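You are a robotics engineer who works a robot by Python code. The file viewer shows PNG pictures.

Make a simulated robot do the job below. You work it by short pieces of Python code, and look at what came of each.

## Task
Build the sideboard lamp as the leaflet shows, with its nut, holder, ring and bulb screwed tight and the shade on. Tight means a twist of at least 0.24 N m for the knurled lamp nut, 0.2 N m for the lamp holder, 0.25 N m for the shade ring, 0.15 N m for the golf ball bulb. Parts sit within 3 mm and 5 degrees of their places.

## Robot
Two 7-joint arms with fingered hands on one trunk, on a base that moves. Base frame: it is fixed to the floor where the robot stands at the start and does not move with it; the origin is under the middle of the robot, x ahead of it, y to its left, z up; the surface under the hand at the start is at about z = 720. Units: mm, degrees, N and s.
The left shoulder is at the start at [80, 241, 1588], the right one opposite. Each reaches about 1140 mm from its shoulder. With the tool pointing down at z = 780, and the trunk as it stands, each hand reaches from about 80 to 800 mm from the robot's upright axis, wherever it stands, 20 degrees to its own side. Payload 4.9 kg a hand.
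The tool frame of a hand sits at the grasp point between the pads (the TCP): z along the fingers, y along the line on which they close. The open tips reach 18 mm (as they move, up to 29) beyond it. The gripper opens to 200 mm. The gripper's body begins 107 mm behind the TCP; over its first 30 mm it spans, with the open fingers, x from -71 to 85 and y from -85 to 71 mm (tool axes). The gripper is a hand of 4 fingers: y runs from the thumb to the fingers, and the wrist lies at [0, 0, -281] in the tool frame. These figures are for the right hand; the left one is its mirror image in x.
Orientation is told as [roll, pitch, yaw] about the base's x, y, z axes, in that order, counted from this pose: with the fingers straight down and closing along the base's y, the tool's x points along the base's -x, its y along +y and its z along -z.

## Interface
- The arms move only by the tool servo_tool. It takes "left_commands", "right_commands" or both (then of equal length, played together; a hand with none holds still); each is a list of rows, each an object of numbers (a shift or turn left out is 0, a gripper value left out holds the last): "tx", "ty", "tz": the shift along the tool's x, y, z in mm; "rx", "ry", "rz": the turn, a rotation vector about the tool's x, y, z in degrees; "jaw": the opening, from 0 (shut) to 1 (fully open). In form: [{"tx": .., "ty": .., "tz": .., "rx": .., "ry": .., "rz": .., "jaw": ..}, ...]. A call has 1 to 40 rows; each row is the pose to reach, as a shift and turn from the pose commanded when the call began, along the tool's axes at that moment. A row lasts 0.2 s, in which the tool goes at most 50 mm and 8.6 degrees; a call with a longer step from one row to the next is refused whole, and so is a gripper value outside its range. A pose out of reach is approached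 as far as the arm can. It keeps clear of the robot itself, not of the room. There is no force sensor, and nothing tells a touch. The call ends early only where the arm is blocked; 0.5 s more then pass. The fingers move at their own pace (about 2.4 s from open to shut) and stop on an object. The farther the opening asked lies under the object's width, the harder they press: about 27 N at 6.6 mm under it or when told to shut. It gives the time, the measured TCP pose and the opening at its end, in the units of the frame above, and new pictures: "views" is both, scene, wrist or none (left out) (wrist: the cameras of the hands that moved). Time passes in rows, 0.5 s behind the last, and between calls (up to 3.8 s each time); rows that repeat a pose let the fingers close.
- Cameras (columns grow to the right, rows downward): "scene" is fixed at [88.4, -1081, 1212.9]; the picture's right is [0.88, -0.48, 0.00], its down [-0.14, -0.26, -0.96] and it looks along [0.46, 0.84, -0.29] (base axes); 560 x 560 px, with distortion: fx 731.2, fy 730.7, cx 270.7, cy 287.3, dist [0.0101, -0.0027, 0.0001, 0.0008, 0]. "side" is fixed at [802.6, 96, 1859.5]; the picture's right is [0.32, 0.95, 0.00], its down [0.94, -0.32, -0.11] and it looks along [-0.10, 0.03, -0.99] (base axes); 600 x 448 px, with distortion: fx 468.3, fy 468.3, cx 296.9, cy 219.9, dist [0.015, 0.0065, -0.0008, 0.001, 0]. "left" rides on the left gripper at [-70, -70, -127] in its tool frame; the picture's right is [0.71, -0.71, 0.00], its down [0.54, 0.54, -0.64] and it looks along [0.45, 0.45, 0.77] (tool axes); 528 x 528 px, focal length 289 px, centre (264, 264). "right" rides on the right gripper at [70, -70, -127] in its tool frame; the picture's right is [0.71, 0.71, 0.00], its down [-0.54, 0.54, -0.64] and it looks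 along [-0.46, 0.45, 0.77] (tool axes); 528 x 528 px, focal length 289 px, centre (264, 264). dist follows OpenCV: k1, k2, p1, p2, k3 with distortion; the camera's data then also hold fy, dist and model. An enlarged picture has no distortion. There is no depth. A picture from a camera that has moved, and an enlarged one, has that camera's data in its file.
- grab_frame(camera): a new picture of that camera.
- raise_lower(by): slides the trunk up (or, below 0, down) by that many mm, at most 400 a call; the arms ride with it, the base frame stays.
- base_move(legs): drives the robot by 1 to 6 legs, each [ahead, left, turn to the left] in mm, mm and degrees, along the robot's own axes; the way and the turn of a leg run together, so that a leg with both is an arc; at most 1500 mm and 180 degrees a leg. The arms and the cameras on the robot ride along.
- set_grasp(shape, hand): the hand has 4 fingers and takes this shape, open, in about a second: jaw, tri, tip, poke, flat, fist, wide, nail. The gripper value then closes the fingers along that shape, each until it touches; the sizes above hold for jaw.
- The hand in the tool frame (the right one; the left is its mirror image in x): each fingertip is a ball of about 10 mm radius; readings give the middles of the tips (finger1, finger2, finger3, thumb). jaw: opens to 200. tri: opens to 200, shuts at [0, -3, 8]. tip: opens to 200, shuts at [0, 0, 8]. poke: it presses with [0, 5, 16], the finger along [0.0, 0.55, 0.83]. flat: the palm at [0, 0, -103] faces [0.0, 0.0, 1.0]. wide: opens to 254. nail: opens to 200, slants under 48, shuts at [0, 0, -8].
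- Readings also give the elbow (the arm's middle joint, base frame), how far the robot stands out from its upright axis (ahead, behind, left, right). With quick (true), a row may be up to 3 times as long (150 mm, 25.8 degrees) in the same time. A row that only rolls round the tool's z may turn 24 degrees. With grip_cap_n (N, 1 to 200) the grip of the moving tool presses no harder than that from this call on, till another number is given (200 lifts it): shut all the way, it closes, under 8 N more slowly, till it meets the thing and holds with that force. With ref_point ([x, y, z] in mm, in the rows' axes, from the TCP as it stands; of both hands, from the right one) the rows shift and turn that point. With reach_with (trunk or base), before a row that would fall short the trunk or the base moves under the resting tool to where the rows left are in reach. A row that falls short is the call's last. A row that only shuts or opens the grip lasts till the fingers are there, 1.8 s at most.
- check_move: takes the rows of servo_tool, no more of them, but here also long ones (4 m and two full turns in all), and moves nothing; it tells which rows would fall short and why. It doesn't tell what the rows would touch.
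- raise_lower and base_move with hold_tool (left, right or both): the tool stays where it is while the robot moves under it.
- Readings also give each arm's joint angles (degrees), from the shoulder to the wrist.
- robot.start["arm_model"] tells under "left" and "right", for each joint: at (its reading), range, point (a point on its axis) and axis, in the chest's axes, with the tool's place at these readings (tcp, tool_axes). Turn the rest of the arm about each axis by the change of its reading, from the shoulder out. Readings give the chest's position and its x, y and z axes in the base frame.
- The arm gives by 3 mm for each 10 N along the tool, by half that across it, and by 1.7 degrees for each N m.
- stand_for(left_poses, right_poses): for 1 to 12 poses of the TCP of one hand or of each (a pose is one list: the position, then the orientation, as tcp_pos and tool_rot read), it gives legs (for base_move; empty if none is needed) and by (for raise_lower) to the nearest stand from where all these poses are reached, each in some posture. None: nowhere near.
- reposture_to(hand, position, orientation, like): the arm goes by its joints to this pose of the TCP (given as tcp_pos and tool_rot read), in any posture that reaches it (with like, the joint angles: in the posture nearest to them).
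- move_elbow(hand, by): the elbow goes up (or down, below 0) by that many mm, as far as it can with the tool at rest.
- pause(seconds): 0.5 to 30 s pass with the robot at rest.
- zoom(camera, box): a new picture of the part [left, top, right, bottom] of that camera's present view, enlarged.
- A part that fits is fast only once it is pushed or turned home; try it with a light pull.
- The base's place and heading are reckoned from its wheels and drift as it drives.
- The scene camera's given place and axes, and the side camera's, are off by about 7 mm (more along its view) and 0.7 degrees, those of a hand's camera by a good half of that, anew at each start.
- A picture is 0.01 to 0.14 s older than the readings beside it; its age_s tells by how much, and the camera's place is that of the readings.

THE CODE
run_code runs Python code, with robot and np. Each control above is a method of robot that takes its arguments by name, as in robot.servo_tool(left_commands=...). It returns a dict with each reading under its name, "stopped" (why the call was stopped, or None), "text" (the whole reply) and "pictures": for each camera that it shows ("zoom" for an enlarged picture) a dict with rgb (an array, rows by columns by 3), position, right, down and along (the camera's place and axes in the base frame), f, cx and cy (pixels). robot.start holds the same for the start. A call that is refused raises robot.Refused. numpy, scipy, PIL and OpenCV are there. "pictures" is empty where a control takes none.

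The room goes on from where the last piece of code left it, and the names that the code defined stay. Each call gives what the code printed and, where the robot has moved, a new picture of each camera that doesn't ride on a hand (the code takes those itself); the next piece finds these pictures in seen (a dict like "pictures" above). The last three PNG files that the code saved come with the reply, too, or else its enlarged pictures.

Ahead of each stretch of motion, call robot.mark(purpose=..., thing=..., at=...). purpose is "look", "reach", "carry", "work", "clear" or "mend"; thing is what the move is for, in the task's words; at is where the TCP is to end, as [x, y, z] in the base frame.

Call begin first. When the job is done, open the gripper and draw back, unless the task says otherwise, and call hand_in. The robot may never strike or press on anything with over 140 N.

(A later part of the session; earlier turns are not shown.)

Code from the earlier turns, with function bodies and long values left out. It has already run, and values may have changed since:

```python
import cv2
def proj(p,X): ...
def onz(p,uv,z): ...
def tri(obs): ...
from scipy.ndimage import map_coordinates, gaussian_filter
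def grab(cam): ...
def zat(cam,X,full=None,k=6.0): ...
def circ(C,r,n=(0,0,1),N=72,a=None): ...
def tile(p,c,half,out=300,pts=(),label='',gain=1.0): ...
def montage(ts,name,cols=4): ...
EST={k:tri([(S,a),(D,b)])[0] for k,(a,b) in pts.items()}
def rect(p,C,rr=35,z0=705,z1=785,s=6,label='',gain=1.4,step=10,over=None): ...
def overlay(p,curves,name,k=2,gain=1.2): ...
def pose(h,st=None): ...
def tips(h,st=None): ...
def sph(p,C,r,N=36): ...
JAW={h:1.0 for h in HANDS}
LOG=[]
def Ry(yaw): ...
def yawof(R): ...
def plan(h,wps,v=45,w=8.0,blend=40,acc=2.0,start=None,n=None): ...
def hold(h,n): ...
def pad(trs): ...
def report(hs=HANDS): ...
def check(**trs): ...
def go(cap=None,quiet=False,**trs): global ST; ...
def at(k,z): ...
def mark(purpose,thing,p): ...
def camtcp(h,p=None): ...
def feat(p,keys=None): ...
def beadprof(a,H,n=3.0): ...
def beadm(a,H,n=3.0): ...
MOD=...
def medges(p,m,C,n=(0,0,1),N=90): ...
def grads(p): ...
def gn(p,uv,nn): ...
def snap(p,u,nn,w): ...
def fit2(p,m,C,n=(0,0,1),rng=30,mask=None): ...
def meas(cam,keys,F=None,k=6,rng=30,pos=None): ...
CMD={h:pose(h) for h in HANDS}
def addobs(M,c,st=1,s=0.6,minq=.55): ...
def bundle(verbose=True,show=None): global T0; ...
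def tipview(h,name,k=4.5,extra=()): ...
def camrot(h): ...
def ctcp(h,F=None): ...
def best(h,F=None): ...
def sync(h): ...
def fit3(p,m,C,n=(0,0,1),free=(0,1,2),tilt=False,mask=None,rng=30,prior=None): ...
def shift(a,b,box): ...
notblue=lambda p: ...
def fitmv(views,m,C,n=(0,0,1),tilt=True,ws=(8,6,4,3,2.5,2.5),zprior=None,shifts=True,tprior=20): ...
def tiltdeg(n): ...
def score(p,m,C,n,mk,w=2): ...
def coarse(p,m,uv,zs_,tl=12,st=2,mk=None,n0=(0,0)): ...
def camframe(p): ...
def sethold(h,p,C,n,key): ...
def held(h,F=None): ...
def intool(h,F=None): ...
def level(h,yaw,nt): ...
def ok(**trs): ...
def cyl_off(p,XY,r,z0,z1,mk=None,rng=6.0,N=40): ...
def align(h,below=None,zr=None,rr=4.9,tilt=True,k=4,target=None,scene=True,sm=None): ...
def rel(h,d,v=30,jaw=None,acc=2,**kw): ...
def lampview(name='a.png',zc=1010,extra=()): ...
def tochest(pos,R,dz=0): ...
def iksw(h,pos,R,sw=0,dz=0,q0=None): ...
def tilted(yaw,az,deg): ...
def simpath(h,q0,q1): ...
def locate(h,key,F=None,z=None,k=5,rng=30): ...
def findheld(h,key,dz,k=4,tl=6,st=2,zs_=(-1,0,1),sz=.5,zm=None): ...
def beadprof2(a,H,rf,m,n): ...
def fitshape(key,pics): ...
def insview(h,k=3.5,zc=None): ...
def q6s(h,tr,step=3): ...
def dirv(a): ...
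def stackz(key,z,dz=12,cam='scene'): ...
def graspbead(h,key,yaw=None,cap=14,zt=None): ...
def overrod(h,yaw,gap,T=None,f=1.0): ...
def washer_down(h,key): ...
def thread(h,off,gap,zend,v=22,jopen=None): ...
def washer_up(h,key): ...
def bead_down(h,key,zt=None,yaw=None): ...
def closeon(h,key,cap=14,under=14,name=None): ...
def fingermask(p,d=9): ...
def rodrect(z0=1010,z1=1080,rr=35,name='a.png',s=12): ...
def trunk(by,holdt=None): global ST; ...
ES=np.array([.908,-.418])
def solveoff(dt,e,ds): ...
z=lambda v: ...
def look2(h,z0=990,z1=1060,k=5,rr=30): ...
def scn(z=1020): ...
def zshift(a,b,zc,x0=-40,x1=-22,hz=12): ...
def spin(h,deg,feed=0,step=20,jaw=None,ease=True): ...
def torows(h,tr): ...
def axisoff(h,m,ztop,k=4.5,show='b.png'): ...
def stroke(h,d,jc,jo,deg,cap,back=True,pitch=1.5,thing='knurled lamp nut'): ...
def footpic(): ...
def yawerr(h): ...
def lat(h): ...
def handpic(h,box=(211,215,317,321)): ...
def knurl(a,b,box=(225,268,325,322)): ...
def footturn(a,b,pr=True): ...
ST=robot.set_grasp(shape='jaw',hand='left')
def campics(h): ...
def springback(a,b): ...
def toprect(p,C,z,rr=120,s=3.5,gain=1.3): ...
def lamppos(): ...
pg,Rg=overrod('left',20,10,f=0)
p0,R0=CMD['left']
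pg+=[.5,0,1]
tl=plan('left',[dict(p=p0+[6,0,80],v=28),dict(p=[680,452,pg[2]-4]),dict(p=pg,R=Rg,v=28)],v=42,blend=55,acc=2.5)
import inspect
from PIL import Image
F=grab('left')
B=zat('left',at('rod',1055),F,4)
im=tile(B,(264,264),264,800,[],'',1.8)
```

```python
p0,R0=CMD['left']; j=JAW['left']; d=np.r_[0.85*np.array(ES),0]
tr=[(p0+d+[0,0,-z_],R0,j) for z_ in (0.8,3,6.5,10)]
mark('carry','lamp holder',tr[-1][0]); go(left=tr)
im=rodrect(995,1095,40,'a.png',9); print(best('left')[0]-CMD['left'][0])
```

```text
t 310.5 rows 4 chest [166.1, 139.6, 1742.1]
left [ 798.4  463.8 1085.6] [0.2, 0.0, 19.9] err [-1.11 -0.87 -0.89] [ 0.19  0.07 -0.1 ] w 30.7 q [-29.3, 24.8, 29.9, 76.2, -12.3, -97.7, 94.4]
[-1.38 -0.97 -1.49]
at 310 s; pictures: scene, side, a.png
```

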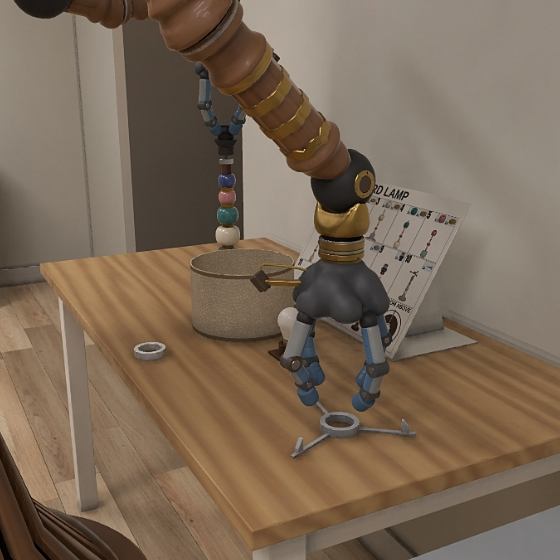

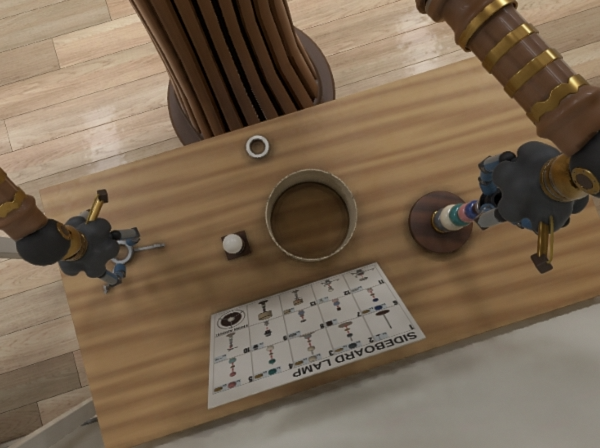

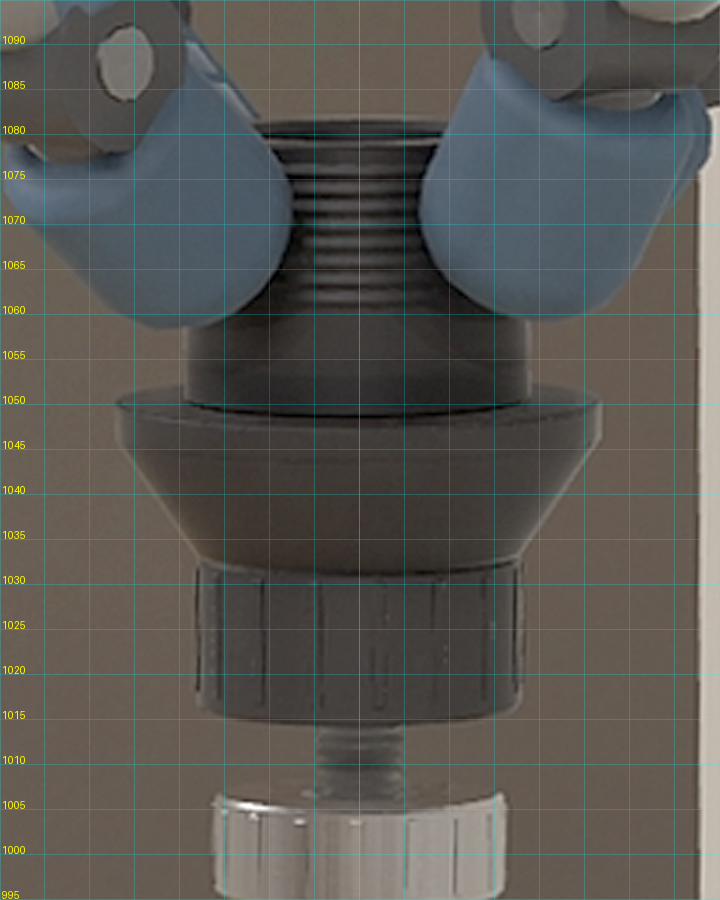

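```python
p0,R0=CMD['left']; j=JAW['left']
FOOT2=footpic()
p1=p0+[0,0,-5.0]; mark('work','lamp holder',p1)
tr=[(p0+[0,0,-3],R0,j),(p1,R0,j)]
sv=CMD['left']; CMD['left']=(p1,R0); tr+=spin('left',255,1.5*255/360,step=23.5); CMD['left']=sv
print(ok(left=tr))
go(left=tr)
im=rodrect(995,1095,40,'a.png',9); print(best('left')[0]-CMD['left'][0], yawerr('left'), lat('left')); footturn(FOOT2,footpic())
```

```text
True
t 313.8 rows 14 chest [164.5, 140.1, 1742.1]
left [ 800.2  465.8 1081.7] [-0.1, -0.2, 124.9] err [0.69 1.13 1.28] [ 0.22  0.03 -0.1 ] w 31.5 q [1.4, 23.5, -15.3, 75.2, 5.9, -97.8, -147.1]
[0.02 0.56 1.67] (-0.1, -0.21) (2.38, 25.3)
   foot turned 0.00 deg (q 0.99), moved [0.03 0.01]
at 314 s; pictures: scene, side, a.png
```

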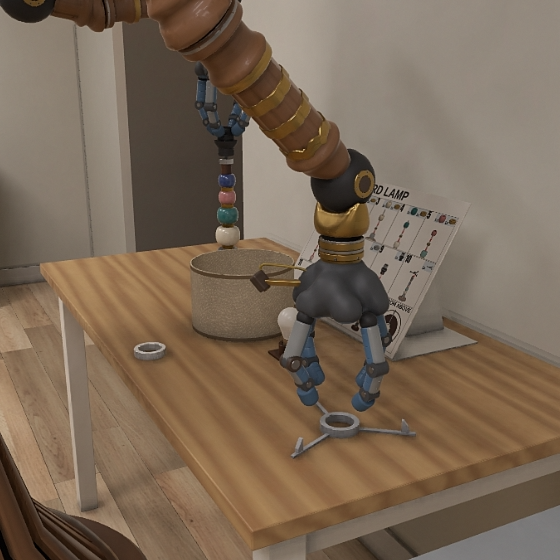

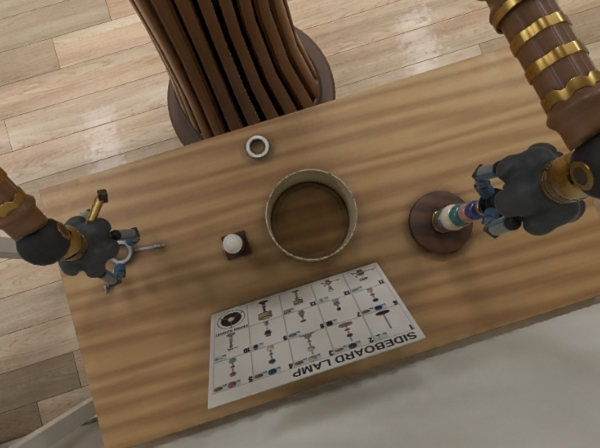

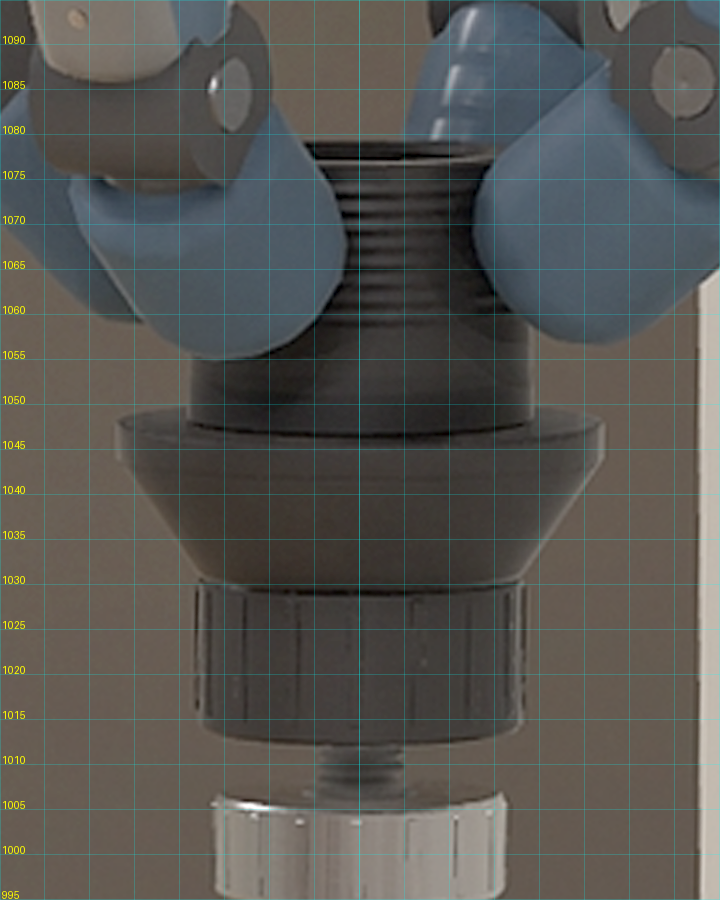

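```python
def holderz():
    ps=zat('scene',at('rod',1035),None,6); zz=np.arange(1010,1040,.05); c=EST['rod'][:2]; d=ps['position'][:2]-c; d/=np.linalg.norm(d); e=np.array([-d[1],d[0]])
    g=cv2.GaussianBlur(ps['rgb'].astype(np.float32).mean(2),(0,0),1); pr=0
    for a in np.radians(np.arange(-35,36,2)):
        q=c+18*(d*np.cos(a)+e*np.sin(a)); uv=proj(ps,np.c_[np.tile(q,(len(zz),1)),zz]).astype(np.float32); pr=pr+cv2.remap(g,uv[None,:,0],uv[None,:,1],cv2.INTER_LINEAR)[0]
    k=zz>1020; return round(float(zz[k][(pr-gaussian_filter(pr,30))[k].argmin()]),2)
print('line z',holderz())
p0,R0=CMD['left']; mark('work','lamp holder',p0)
go(quiet=True,left=[(p0,R0,.26)]); tr=spin('left',-318,0,step=23.5); print(ok(left=tr)); go(left=tr)
im=rodrect(995,1095,40,'a.png',9); print('line z',holderz(), best('left')[0]-CMD['left'][0]); print(axisoff('left',MOD['holder'],1077.8))
```

```text
line z 1031.1
True
t 318.9 rows 15 chest [166.2, 138.6, 1742.2]
left [ 799.6  463.  1079.2] [0.1, -0.3, 83.1] err [ 0.09 -1.67 -1.22] [0.31 0.06 0.1 ] w 52.7 q [-36.6, 27.4, 42.2, 75.1, -18.4, -95.6, 153.5]
line z 1031.15 [-0.3  -1.71 -0.43]
axis off [-1.37  2.54] q 0.69 tcp z 1080.0
[-1.37  2.54]
at 319 s; pictures: scene, side, a.png, b.png
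```

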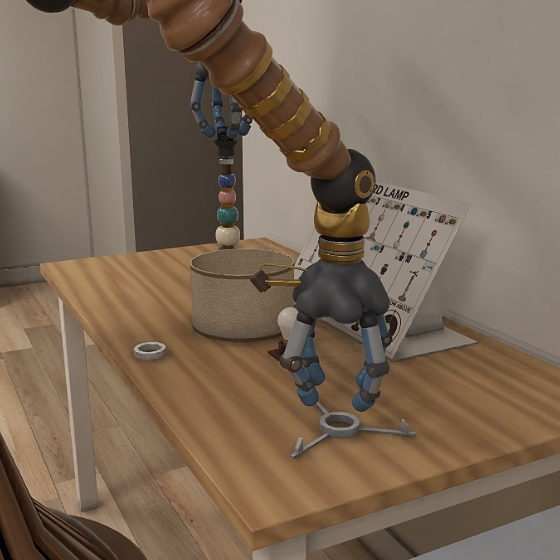

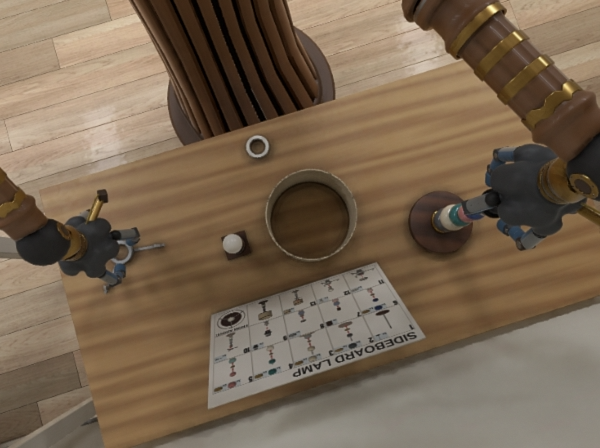

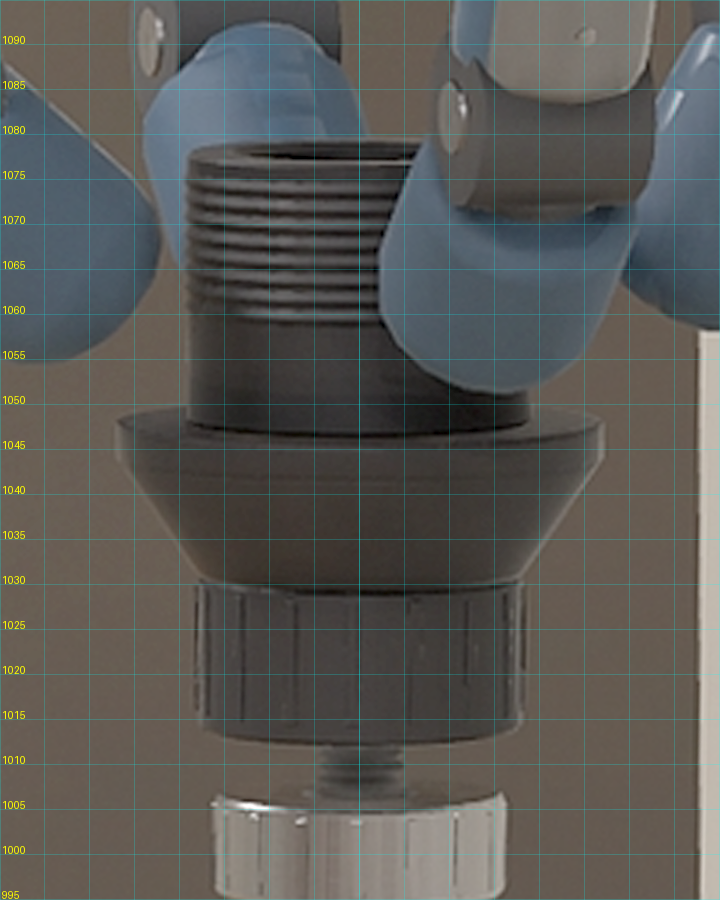

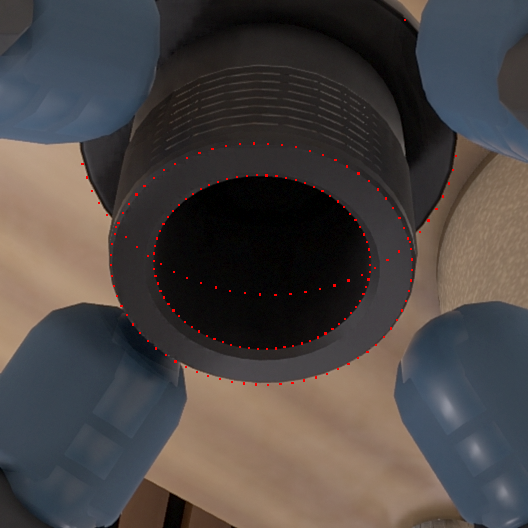

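```python
def stroke2(h,d,jc,jo,deg,back,cap,pitch,thing,zf=None):
    p0,R0=CMD[h]; p1=p0+np.array(d,float); mark('work',thing,p1)
    go(cap=cap,quiet=True,**{h:([(p1,R0,JAW[h])] if np.linalg.norm(d)>.3 else [])+[(p1,R0,jc)]*2})
    r=go(**{h:spin(h,deg,pitch*deg/360,step=23.5)}); print('  yawerr',yawerr(h),'lat',lat(h),'off',best(h)[0]-CMD[h][0], 'z',zf() if zf else '')
    if back and not r['stopped']:
        p0,R0=CMD[h]; go(quiet=True,**{h:[(p0,R0,jo)]}); go(**{h:spin(h,-back,0,step=23.5)})
    return r
stroke2('left',(-.8,1.6,0),.12,.26,329,329,16,1.5,'lamp holder',holderz)
print(best('left')[0]-at('rod',0)); footturn(FOOT2,footpic())
im=rodrect(995,1095,40,'a.png',9)
```

```text
t 324.8 rows 15 chest [166.7, 140.2, 1741.5]
left [ 799.9  467.8 1078. ] [0.1, -0.4, 113.8] err [ 1.19  1.53 -1.05] [ 0.33  0.25 -0.2 ] w 37.4 q [3.0, 23.6, -17.6, 74.9, 6.8, -97.5, -157.4]
  yawerr (-0.2, -0.14) lat (-0.59, 26.4) off [-0.15 -0.39 -1.14] z 1029.65
t 330.4 rows 15 chest [164.9, 137.8, 1741.1]
left [ 798.4  464.7 1078.7] [0.0, -0.3, 83.0] err [-0.31 -1.57 -0.35] [ 0.3  -0.04  0.  ] w 52.5 q [-36.5, 27.2, 42.2, 75.4, -18.1, -95.7, 153.2]
[  -0.6    -1.79 1078.77]
   foot turned 0.00 deg (q 0.99), moved [0.04 0.01]
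at 330 s; pictures: scene, side, a.png
```

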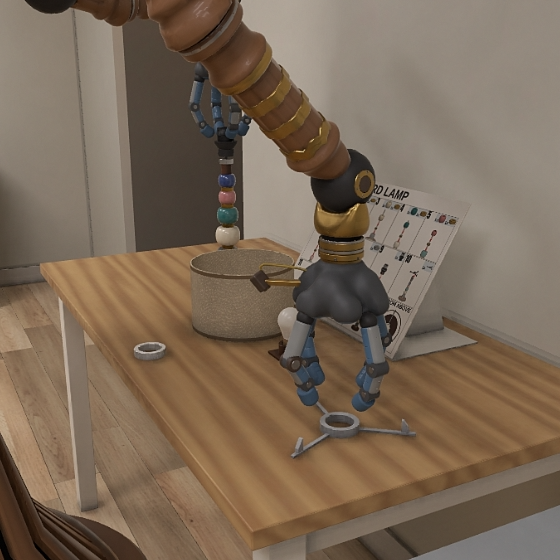

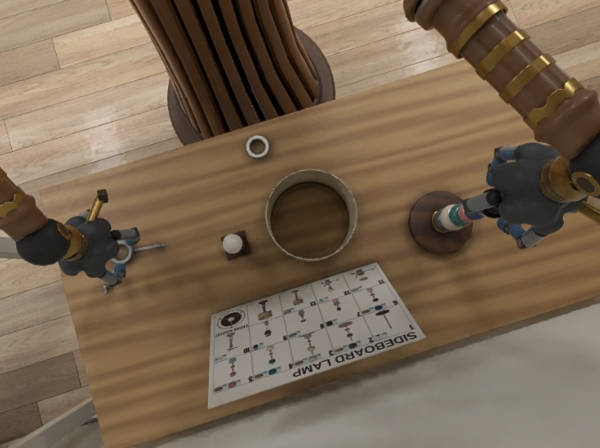

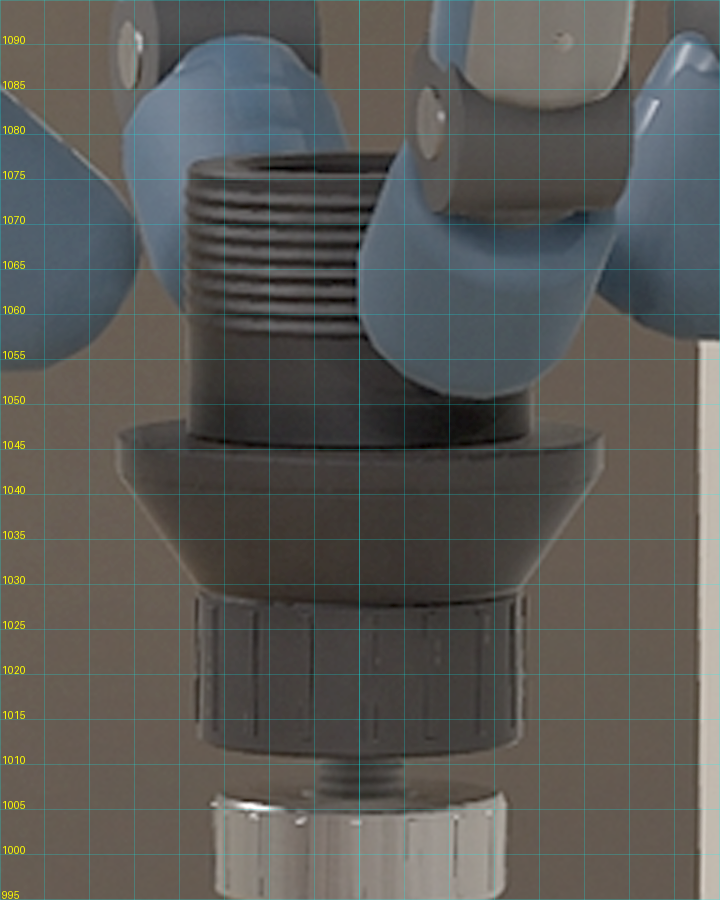

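```python
for i in range(3):
    r=stroke2('left',(0,0,0),.12,.26,329,329,16,1.5,'lamp holder',holderz)
    if r['stopped']: break
print(best('left')[0]-at('rod',0)); footturn(FOOT2,footpic())
im=rodrect(995,1095,40,'a.png',9)
```

```text
t 335.3 rows 15 chest [167.1, 141.2, 1741.1]
left [ 797.7  464.9 1076.6] [-0.1, -0.6, 113.7] err [-1.01 -1.37 -1.08] [ 0.59  0.15 -0.3 ] w 32.9 q [3.0, 23.3, -17.8, 75.2, 6.4, -97.3, -157.5]
  yawerr (-0.3, -0.42) lat (0.09, 25.7) off [-0.32 -1.95 -1.19] z 1028.35
t 340.3 rows 15 chest [167.1, 138.5, 1741.1]
left [ 798.1  465.1 1078.7] [0.0, 0.0, 83.4] err [-0.61 -1.17  1.02] [0.  0.  0.4] w 51.4 q [-36.2, 27.1, 41.9, 75.3, -17.8, -95.7, 153.6]
t 345.8 rows 15 chest [166.3, 139.1, 1742.6]
left [ 802.   463.2 1081.6] [-0.5, 0.1, 113.8] err [ 3.29 -3.07  5.29] [ 0.11 -0.5  -0.2 ] w 36.4 q [3.3, 23.4, -17.9, 75.7, 7.0, -97.2, -157.3]
  yawerr (-0.2, -0.25) lat (7.45, 25.5) off [ 3.05 -4.19  6.06] z 1027.95
t 351.7 rows 15 chest [167.4, 138.8, 1742.0]
left [ 799.4  465.  1075.3] [-0.1, 0.1, 83.1] err [ 0.69 -1.27 -1.01] [-0.11 -0.09  0.1 ] w 52.5 q [-36.1, 27.1, 41.9, 74.9, -17.5, -95.3, 153.3]
t 356.7 rows 15 chest [164.1, 139.2, 1742.2]
left [ 798.6  465.2 1076.7] [-0.6, -0.1, 114.0] err [-0.11 -1.07  1.76] [ 0.34 -0.51 -0.  ] w 28.8 q [3.1, 23.2, -17.7, 75.2, 6.6, -96.7, -157.4]
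  yawerr (-0.0, -0.01) lat (-1.35, 10.7) off [-0.6  -0.85  2.27] z 1030.0
t 361.9 rows 15 chest [163.4, 138.7, 1742.3]
left [ 796.5  467.8 1078.2] [-0.2, 0.3, 82.9] err [-2.21  1.53  3.26] [-0.32 -0.16 -0.1 ] w 52.5 q [-35.0, 26.8, 40.4, 75.1, -16.6, -95.7, 153.5]
[  -1.83    1.34 1078.61]
   foot turned -0.25 deg (q 0.31), moved [-3.78 -0.09]
at 362 s; pictures: scene, side, a.png
```

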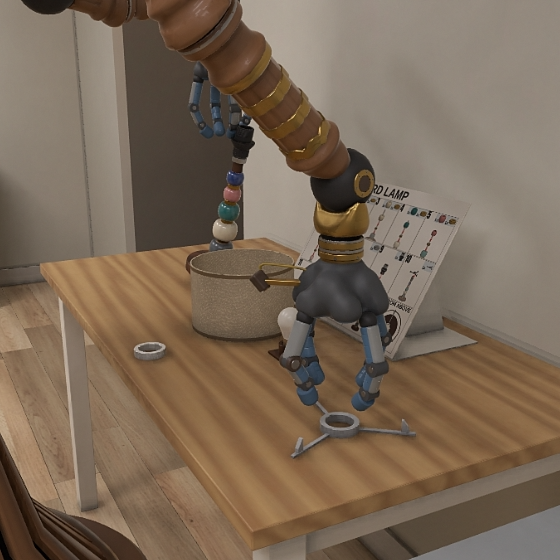

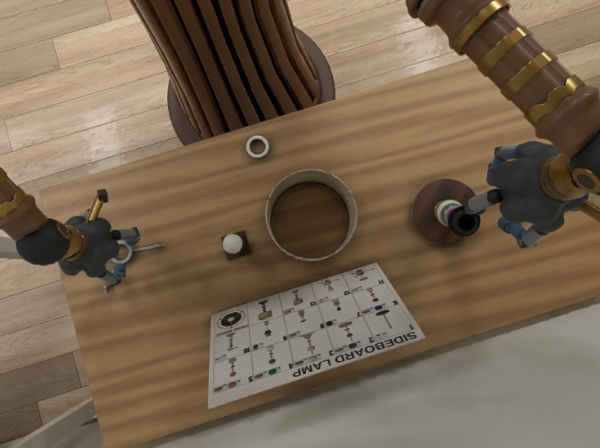

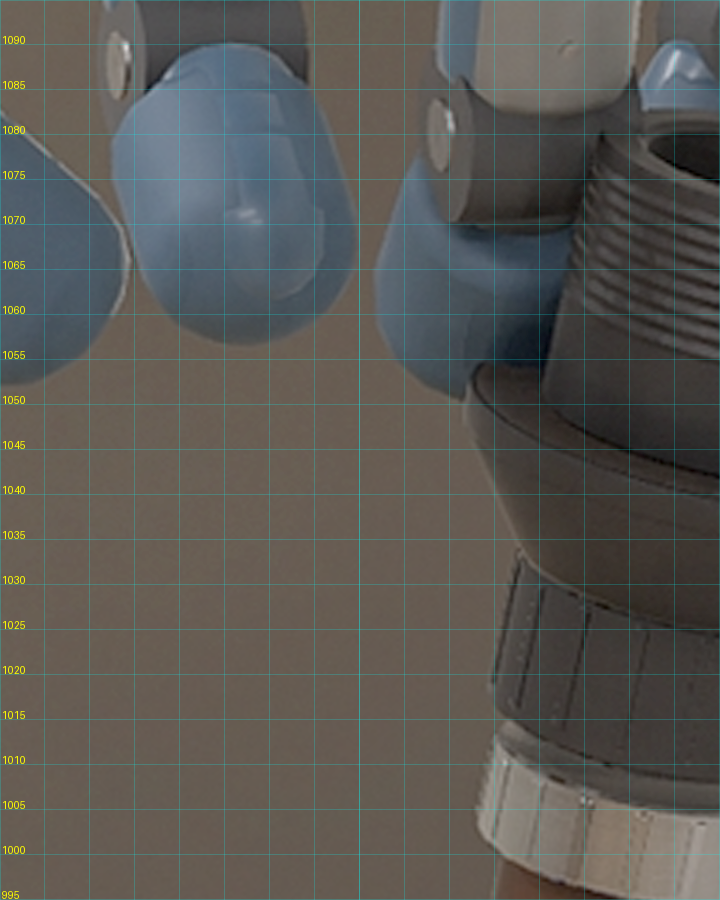

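```python
Fs=grab('scene'); Fd=grab('side'); Fl=grab('left')
a=zat('scene',at('rod',900),Fs,2.2); b=zat('side',at('rod',900),Fd,3.5)
Image.fromarray(a['rgb']).resize((900,900),Image.LANCZOS).save('a.png'); Image.fromarray(b['rgb']).resize((1000,747),Image.LANCZOS).save('b.png'); Image.fromarray(Fl['rgb']).resize((900,900),Image.LANCZOS).save('c.png')
print(ST['text'])
for c,s in LOG[-13:]: print(s['time_s'],s['left_tcp_pos'],s['left_tool_rot'],s['left_grip_width'],s['left_fingertips'], c['left'][0])
```

```text
time_s: 361.9
left_tcp_pos: [796.5, 467.8, 1078.2]
left_tool_rot: [-0.2, 0.3, 82.9]
left_grip_width: 52.5
left_shape: jaw
left_fingertips: [[-36.1, 0.1, 7.8], [-0.2, 34.5, 8.1], [34.8, -2.7, 7.7], [0.0, -36.7, 8.5]]
left_joint angles: [-35.0, 26.8, 40.4, 75.1, -16.6, -95.7, 153.5]
left_elbow: [397.8, 342.7, 1355.2]
right_tcp_pos: [615.2, -294.4, 791.5]
right_tool_rot: [0.1, 0.1, -83.8]
right_grip_width: 72.5
right_shape: jaw
right_fingertips: [[44.6, 0.2, 8.3], [0.2, 45.8, 8.6], [-45.0, 0.2, 7.3], [0.2, -45.7, 8.0]]
right_joint angles: [-72.2, -37.3, 53.4, 64.9, 40.5, -48.2, 4.9]
right_elbow: [326.1, -325.1, 1370.8]
left joints allow a turn about the tool's z of: [350.0, -20.0]
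trunk travel left (down, up): [-760.0, 80.0]
robot x, y, heading: [161.0, 141.9, 15.5]
stands out: [820.0, 300.0, 347.0, 634.0]
chest position: [163.4, 138.7, 1742.3]
chest axes: [[0.9639, 0.2662, -0.0021], [-0.2662, 0.9639, 0.0014], [0.0024, -0.0008, 1.0]]
330.4 [798.4, 464.7, 1078.7] [0.0, -0.3, 83.0] 52.5 [[-36.4, 1.0, 7.8], [-1.3, 35.1, 8.2], [36.3, -1.0, 8.3], [0.5, -34.9, 8.4]] [ 798.71  466.27 1079.05]
331.8 [798.7, 465.3, 1077.6] [0.1, -0.5, 83.0] 33.2 [[-26.5, 1.0, 8.4], [0.6, 26.1, 8.7], [25.3, -1.1, 7.5], [0.5, -26.2, 8.4]] [ 798.71  466.27 1079.05]
335.3 [797.7, 464.9, 1076.6] [-0.1, -0.6, 113.7] 32.9 [[-26.3, -0.7, 7.5], [-0.1, 25.1, 7.2], [25.3, -1.1, 7.5], [0.5, -26.2, 8.4]] [ 798.71  466.27 1077.68]
336.6 [796.2, 465.0, 1077.9] [0.0, -0.5, 114.0] 51.9 [[-35.9, -0.3, 8.2], [0.2, 35.7, 7.7], [35.0, -0.4, 8.0], [0.5, -36.5, 9.4]] [ 798.71  466.27 1077.68]
340.3 [798.1, 465.1, 1078.7] [0.0, 0.0, 83.4] 51.4 [[-35.9, -0.3, 8.2], [0.2, 36.5, 8.4], [35.0, -0.4, 8.0], [0.5, -36.5, 9.4]] [ 798.71  466.27 1077.68]
342.1 [796.7, 465.6, 1076.6] [0.0, -0.1, 83.2] 37.1 [[-26.9, 0.1, 7.0], [0.7, 25.0, 6.9], [24.6, -0.5, 6.3], [0.9, -26.3, 7.3]] [ 798.71  466.27 1077.68]
345.8 [802.0, 463.2, 1081.6] [-0.5, 0.1, 113.8] 36.4 [[-21.1, -5.7, 3.5], [-3.8, 20.2, 5.0], [29.8, 1.6, 7.9], [0.5, -29.7, 8.8]] [ 798.71  466.27 1076.31]
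348.0 [797.6, 465.7, 1076.1] [-0.2, -0.4, 114.1] 54.7 [[-34.8, 0.5, 8.4], [-0.1, 34.7, 7.2], [35.8, 0.4, 8.1], [0.5, -37.7, 8.1]] [ 798.71  466.27 1076.31]
351.7 [799.4, 465.0, 1075.3] [-0.1, 0.1, 83.1] 52.5 [[-34.8, 0.5, 8.4], [-0.4, 35.7, 7.6], [35.8, 0.4, 8.1], [0.1, -39.0, 9.0]] [ 798.71  466.27 1076.31]
353.0 [800.3, 462.7, 1074.6] [-0.2, 0.0, 83.1] 45.5 [[-21.8, 1.2, 3.4], [0.2, 16.1, 1.0], [23.6, 2.1, 5.3], [-0.2, -36.0, 7.7]] [ 798.71  466.27 1076.31]
356.7 [798.6, 465.2, 1076.7] [-0.6, -0.1, 114.0] 28.8 [[-10.0, -0.5, 1.2], [0.3, 10.1, 0.9], [10.1, -1.0, 1.0], [-0.2, -12.4, 1.6]] [ 798.71  466.27 1074.94]
358.0 [798.5, 465.4, 1078.2] [-0.8, 0.0, 114.2] 55.6 [[-36.1, 0.1, 7.8], [-0.2, 34.5, 8.1], [35.3, 0.4, 7.8], [0.3, -37.4, 6.7]] [ 798.71  466.27 1074.94]
361.9 [796.5, 467.8, 1078.2] [-0.2, 0.3, 82.9] 52.5 [[-36.1, 0.1, 7.8], [-0.2, 34.5, 8.1], [34.8, -2.7, 7.7], [0.0, -36.7, 8.5]] [ 798.71  466.27 1074.94]
at 362 s; pictures: a.png, b.png, c.png
```

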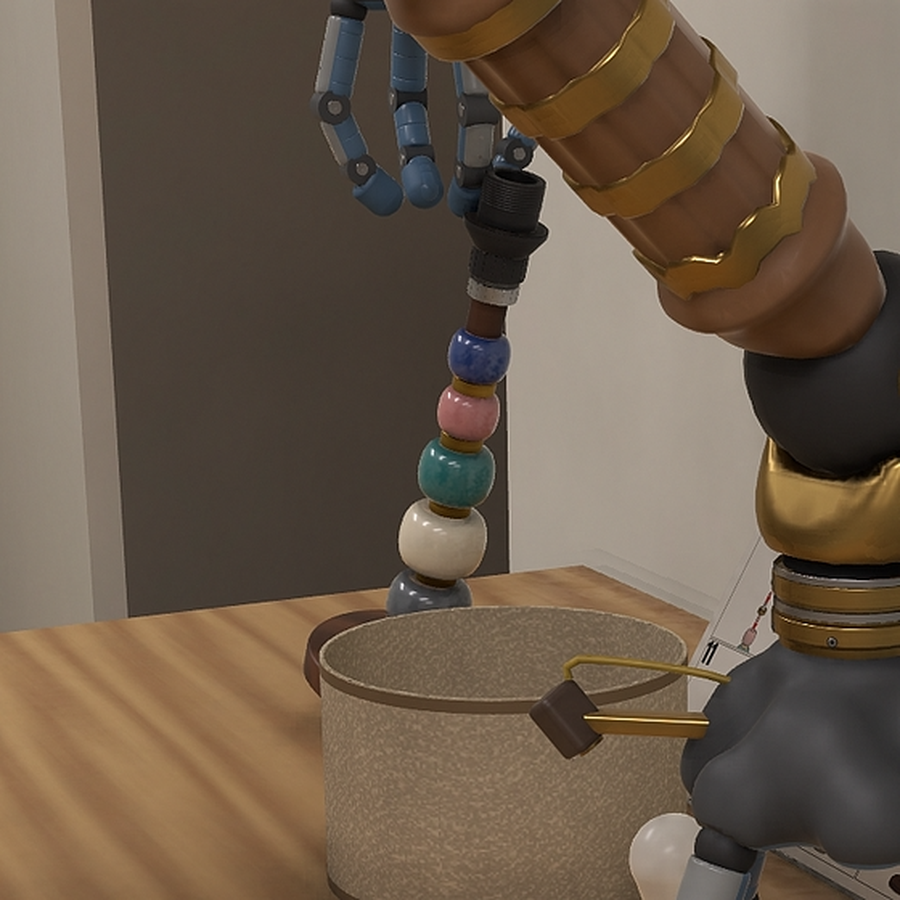

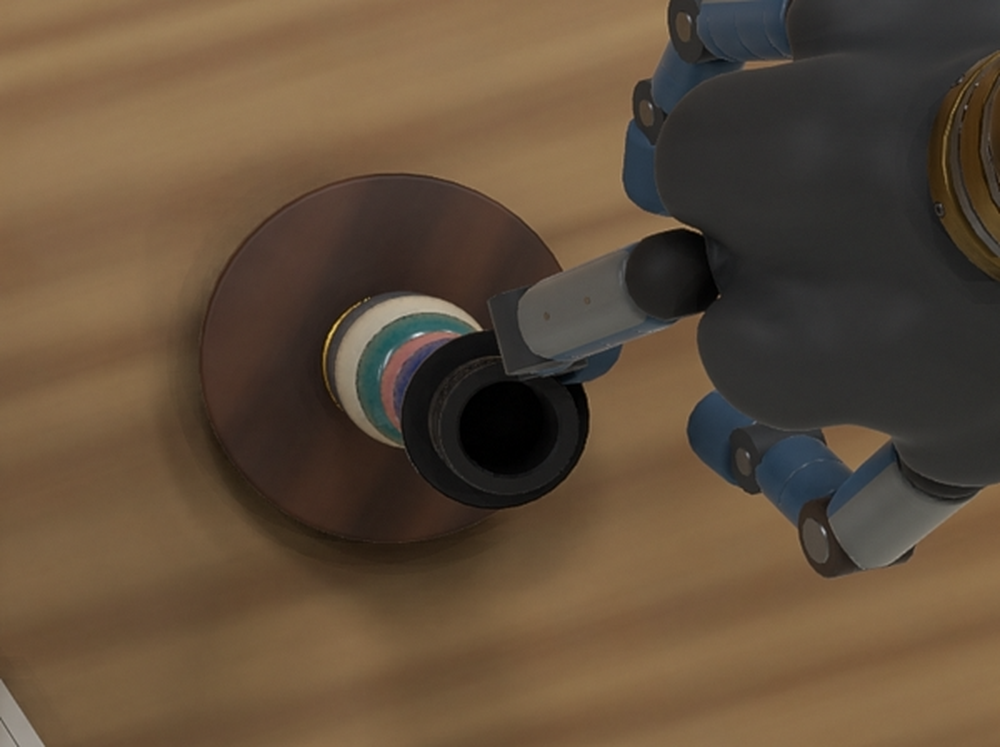

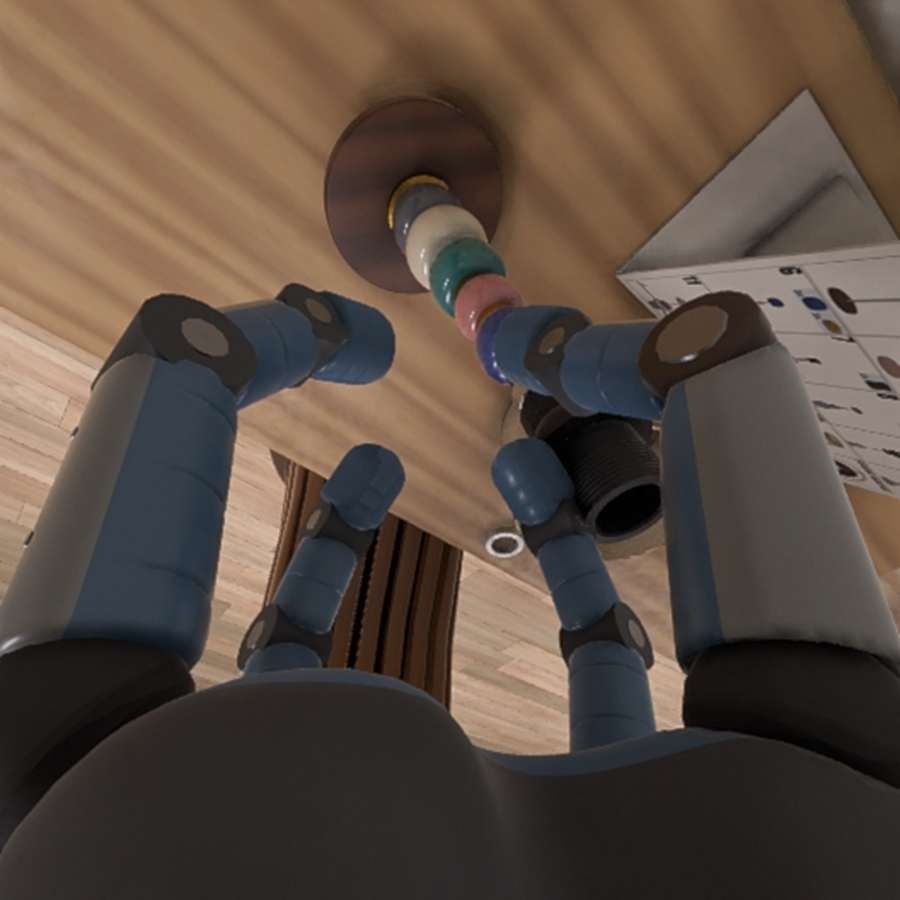

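```python
print(MOD['foot'], MOD['nut'])
# rough points by hand
Ht=tri([(a,(514,177)),(b,(508*b['rgb'].shape[1]/1000,429*b['rgb'].shape[1]/1000))]) if False else None
print(a['rgb'].shape,b['rgb'].shape)
z1=zat('scene',[835,420,1045],Fs,6); z2=zat('side',[835,420,1060],Fd,6); z3=zat('left',[835,420,1060],Fl,2.6)
Image.fromarray((np.clip(z1['rgb']*1.6,0,255)).astype('uint8')).resize((1000,1000),Image.LANCZOS).save('a.png')
Image.fromarray((np.clip(z2['rgb']*1.6,0,255)).astype('uint8')).resize((1000,747),Image.LANCZOS).save('b.png')
Image.fromarray((np.clip(z3['rgb']*1.6,0,255)).astype('uint8')).resize((1000,1000),Image.LANCZOS).save('c.png')
print(z1['rgb'].shape,z2['rgb'].shape,z3['rgb'].shape)
```

```text
{'prof': [(74, 0), (75, -1), (75, -26.4)], 'circ': [], 'H': 26.4, 'R': 75} {'prof': [(15.5, 0), (16, -0.5), (16, -10.2), (15.5, -10.7)], 'circ': [(15.5, 0)], 'H': 10.7, 'R': 16}
(560, 560, 3) (447, 600, 3)
(560, 560, 3) (447, 600, 3) (528, 528, 3)
at 362 s; pictures: a.png, b.png, c.png
```

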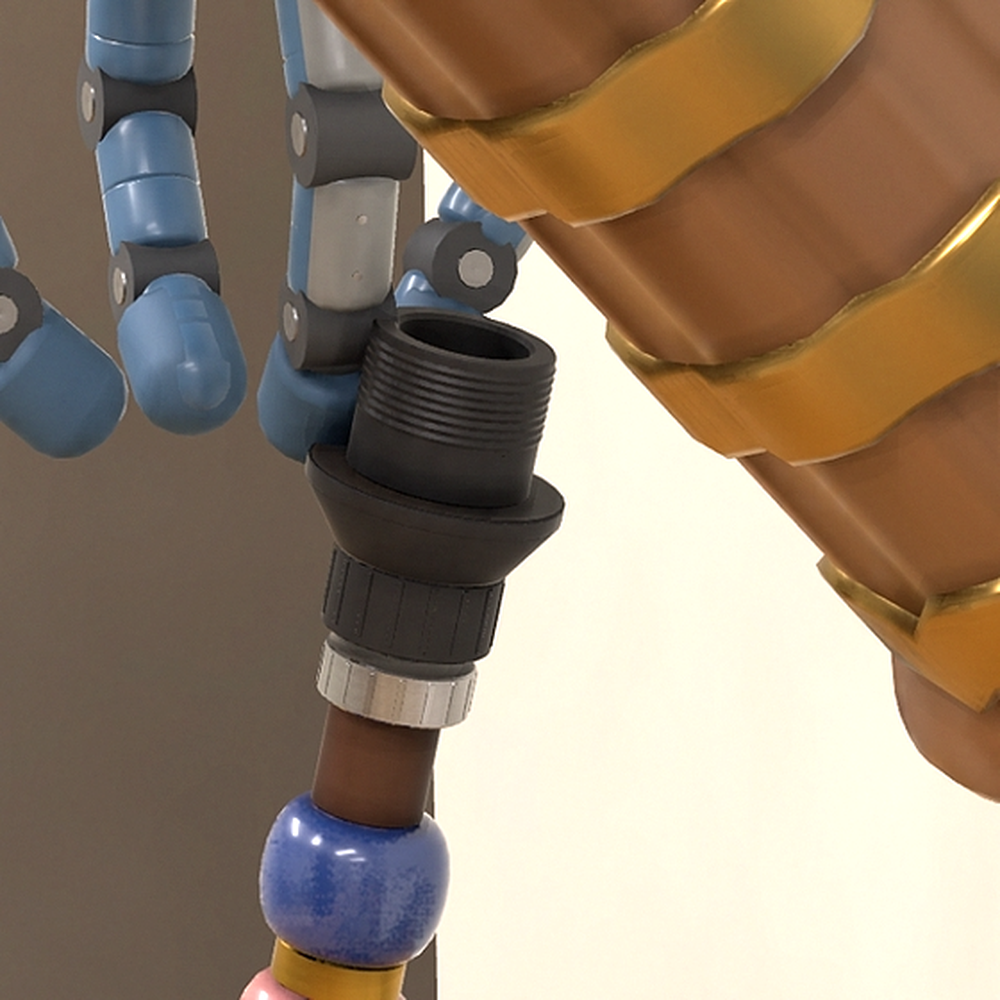

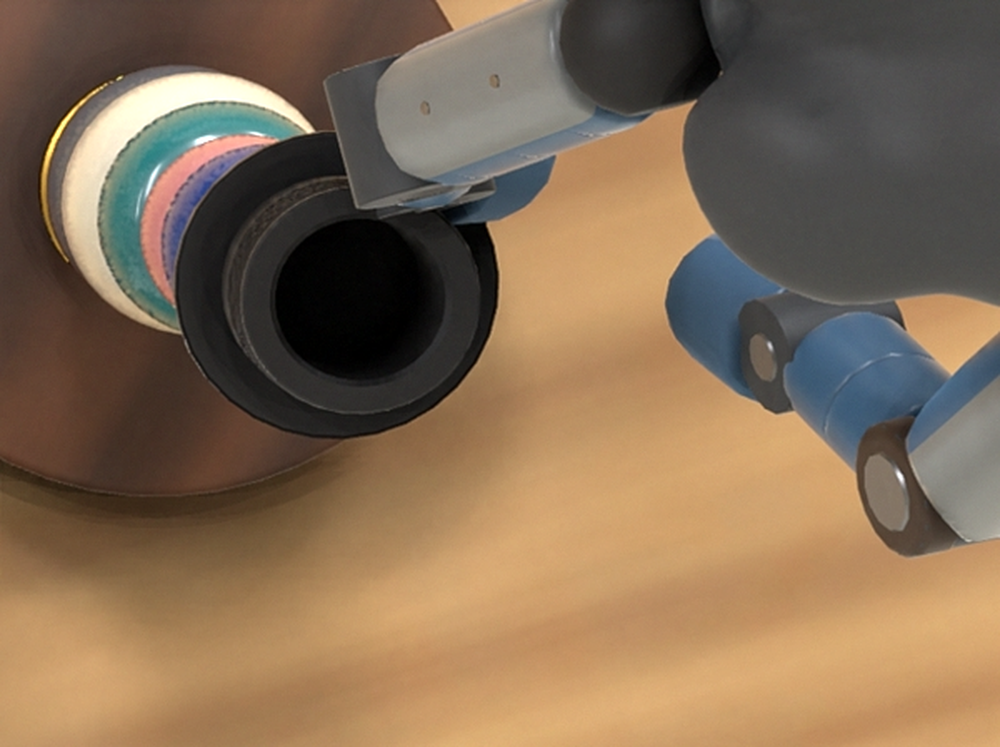

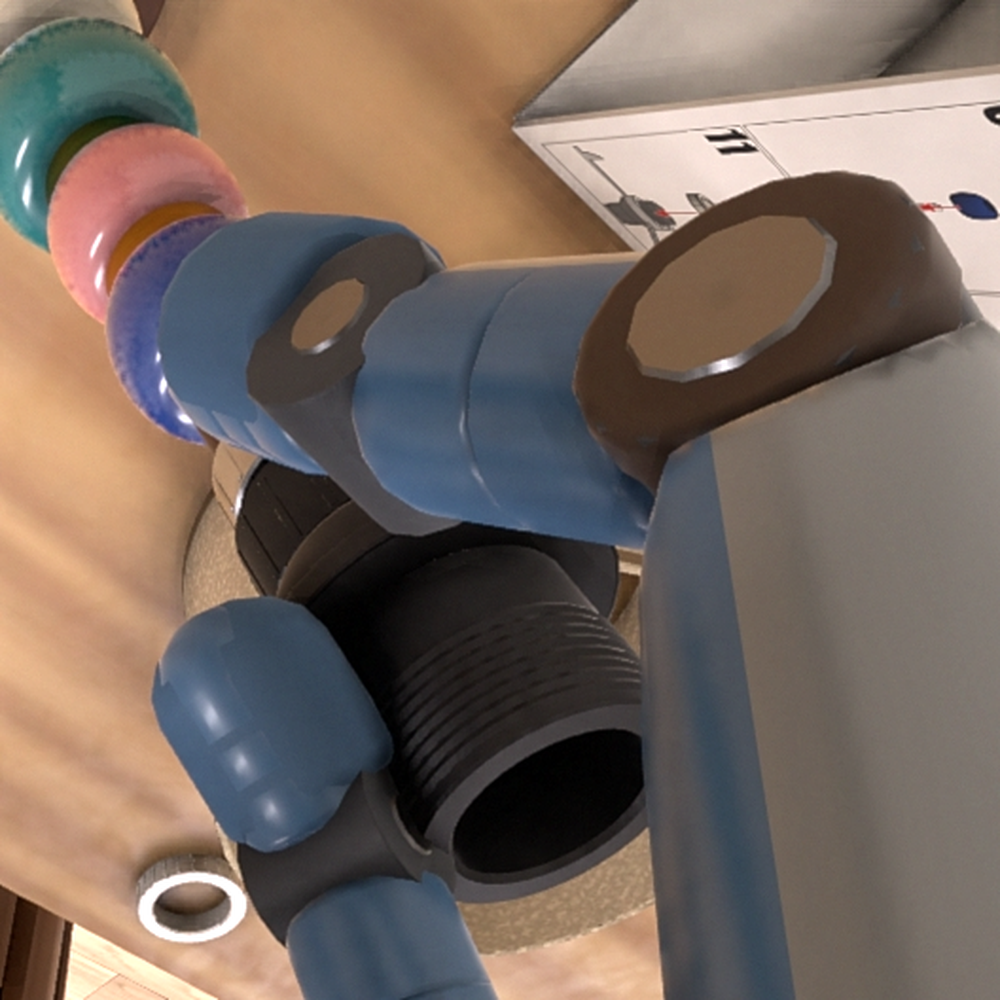

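```python
Ht,res=tri([(z1,np.array([467,339])*.56),(z2,np.array([362,299])*.6)]); print('holder top',Ht,res)
C1,n1,sh,qs,ts=fitmv([(z1,fingermask(z1,5),False),(z2,None,True)],MOD['holder'],Ht,[.12,-.2,1],ws=(8,6,4,3)); print(C1,tiltdeg(n1),sh,qs)
# foot from side + hand camera
fs=zat('side',at('rod',750),Fd,4.5); fl=zat('left',at('rod',750),Fl,4)
L=1074-742.3
Cf=Ht-L*n1; print('foot guess',Cf)
def mkside(u): return np.ones(len(u),bool)
X0=onz(fs,fit2(fs,MOD['foot'],Cf,n1,rng=60)[0],759); print(X0); X1=onz(fl,fit2(fl,MOD['foot'],Cf,n1,rng=80)[0],759); print(X1)
nn=(Ht-X0)/np.linalg.norm(Ht-X0)
Cf,nf,sh,qs,t2=fitmv([(fs,None,False),(fl,None,True)],MOD['foot'],X0,nn,tilt=False,ws=(8,6,4,3),zprior=(759,1)); print(Cf,tiltdeg(nf),sh,qs,'length',np.linalg.norm(Ht-Cf))
montage(ts+t2,'a.png',2)
```

```text
holder top [ 815.07  394.13 1080.61] [0.1, 0.1]
[ 811.58  387.76 1082.5 ] [  7.16 -14.3 ] [[ 0.    0.  ]
 [22.31  5.02]] [0.72, 0.86]
foot guess [774.97 475.45 761.54]
[778.04 479.09 759.  ]
[777.01 479.32 759.  ]
[777.54 478.43 760.01] [  6.57 -16.18] [[ 0.    0.  ]
 [-1.08  1.17]] [0.73, 0.58] length 333.61512343096723
at 362 s; pictures: a.png
```

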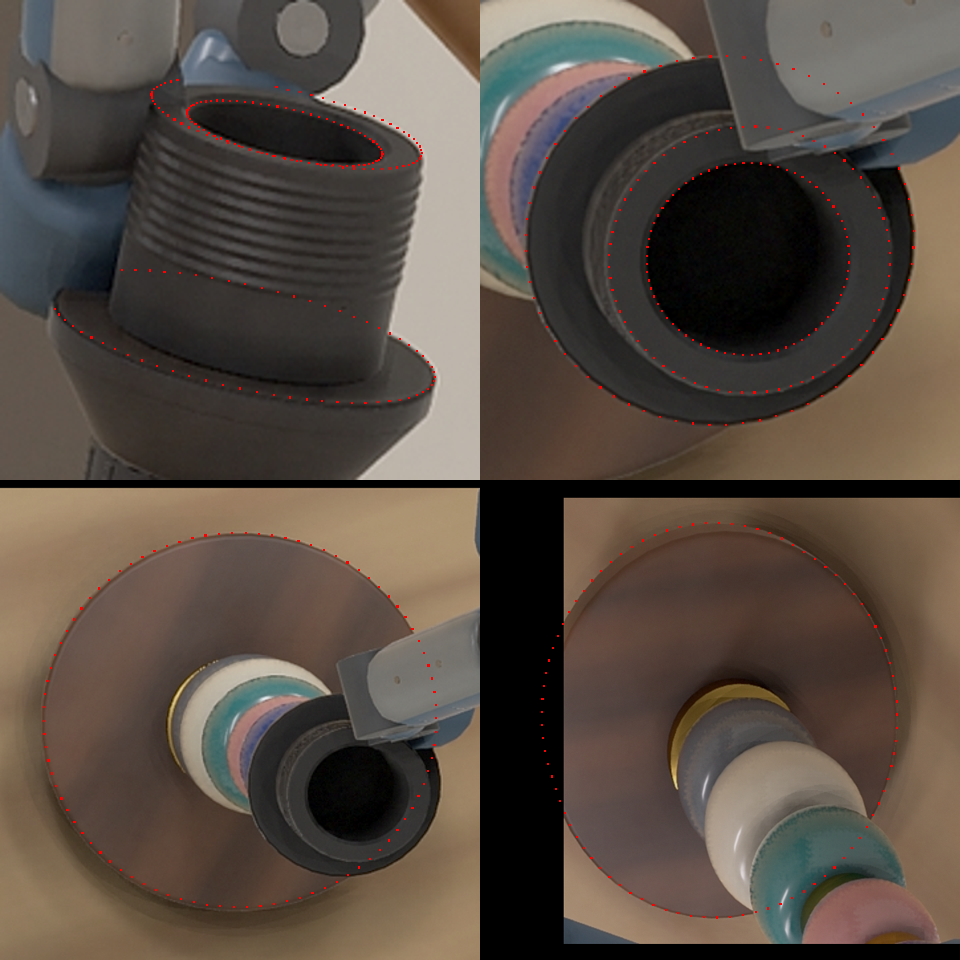

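```python
Cf=np.array([778,478.5,762.]); ax=(Ht-Cf)/np.linalg.norm(Ht-Cf); TH0=np.degrees(np.arccos(ax[2])); AZ=np.degrees(np.arctan2(ax[1],ax[0])); print(TH0,AZ)
dl=np.r_[np.cos(np.radians(AZ)),np.sin(np.radians(AZ)),0]
def edge(th): t=np.radians(th); return dl*(327*np.sin(t)-102*np.cos(t))+[0,0,102*np.sin(t)+327*np.cos(t)]
p0,R0=CMD['left']; PB=p0+[-.5,1,3.2]; j=JAW['left']
tr=[(PB+edge(TH0-d)-edge(TH0),R0,j) for d in (.2,.8,1.8,3.0,4.2,5.4,6.4,7.0)]
print([t[0] for t in tr]); print(ok(left=tr))
mark('mend','sideboard lamp',tr[-1][0]); go(left=tr); print(ST['left_fingertips'])
def lookl(c):
    Fs=grab('scene'); Fd=grab('side'); Fl=grab('left')
    z1=zat('scene',c,Fs,4); z2=zat('side',c-[0,0,100],Fd,3.5); z3=zat('left',c,Fl,1.6)
    ims=[Image.fromarray((np.clip(z['rgb']*1.5,0,255)).astype('uint8')).resize((900,int(900*z['rgb'].shape[0]/z['rgb'].shape[1])),Image.LANCZOS) for z in (z1,z2,z3)]
    for i,n in zip(ims,'abc'): i.save(n+'.png')
    return z1,z2,z3
z1,z2,z3=lookl(np.array([797,435,1040.]))
```

```text
16.1325406038765 -66.27991605709093
[array([ 797.73,  468.37, 1078.11]), array([ 796.28,  471.65, 1078.01]), array([ 793.88,  477.12, 1077.75]), array([ 791.  ,  483.67, 1077.3 ]), array([ 788.12,  490.22, 1076.7 ]), array([ 785.25,  496.75, 1075.95]), array([ 782.87,  502.18, 1075.21]), array([ 781.44,  505.43, 1074.72])]
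True
t 363.9 rows 8 chest [163.5, 141.0, 1742.2]
left [ 779.5  506.8 1075.4] [0.0, 0.2, 83.0] err [-1.94  1.37  0.68] [-0.2   0.02 -0.  ] w 53.3 q [-32.5, 25.2, 41.1, 77.1, -16.2, -96.3, 149.9]
[[-36.1, 0.1, 7.8], [-0.2, 34.5, 8.1], [34.8, -1.1, 8.0], [0.0, -36.7, 8.5]]
at 364 s; pictures: scene, side, a.png, b.png, c.png
```

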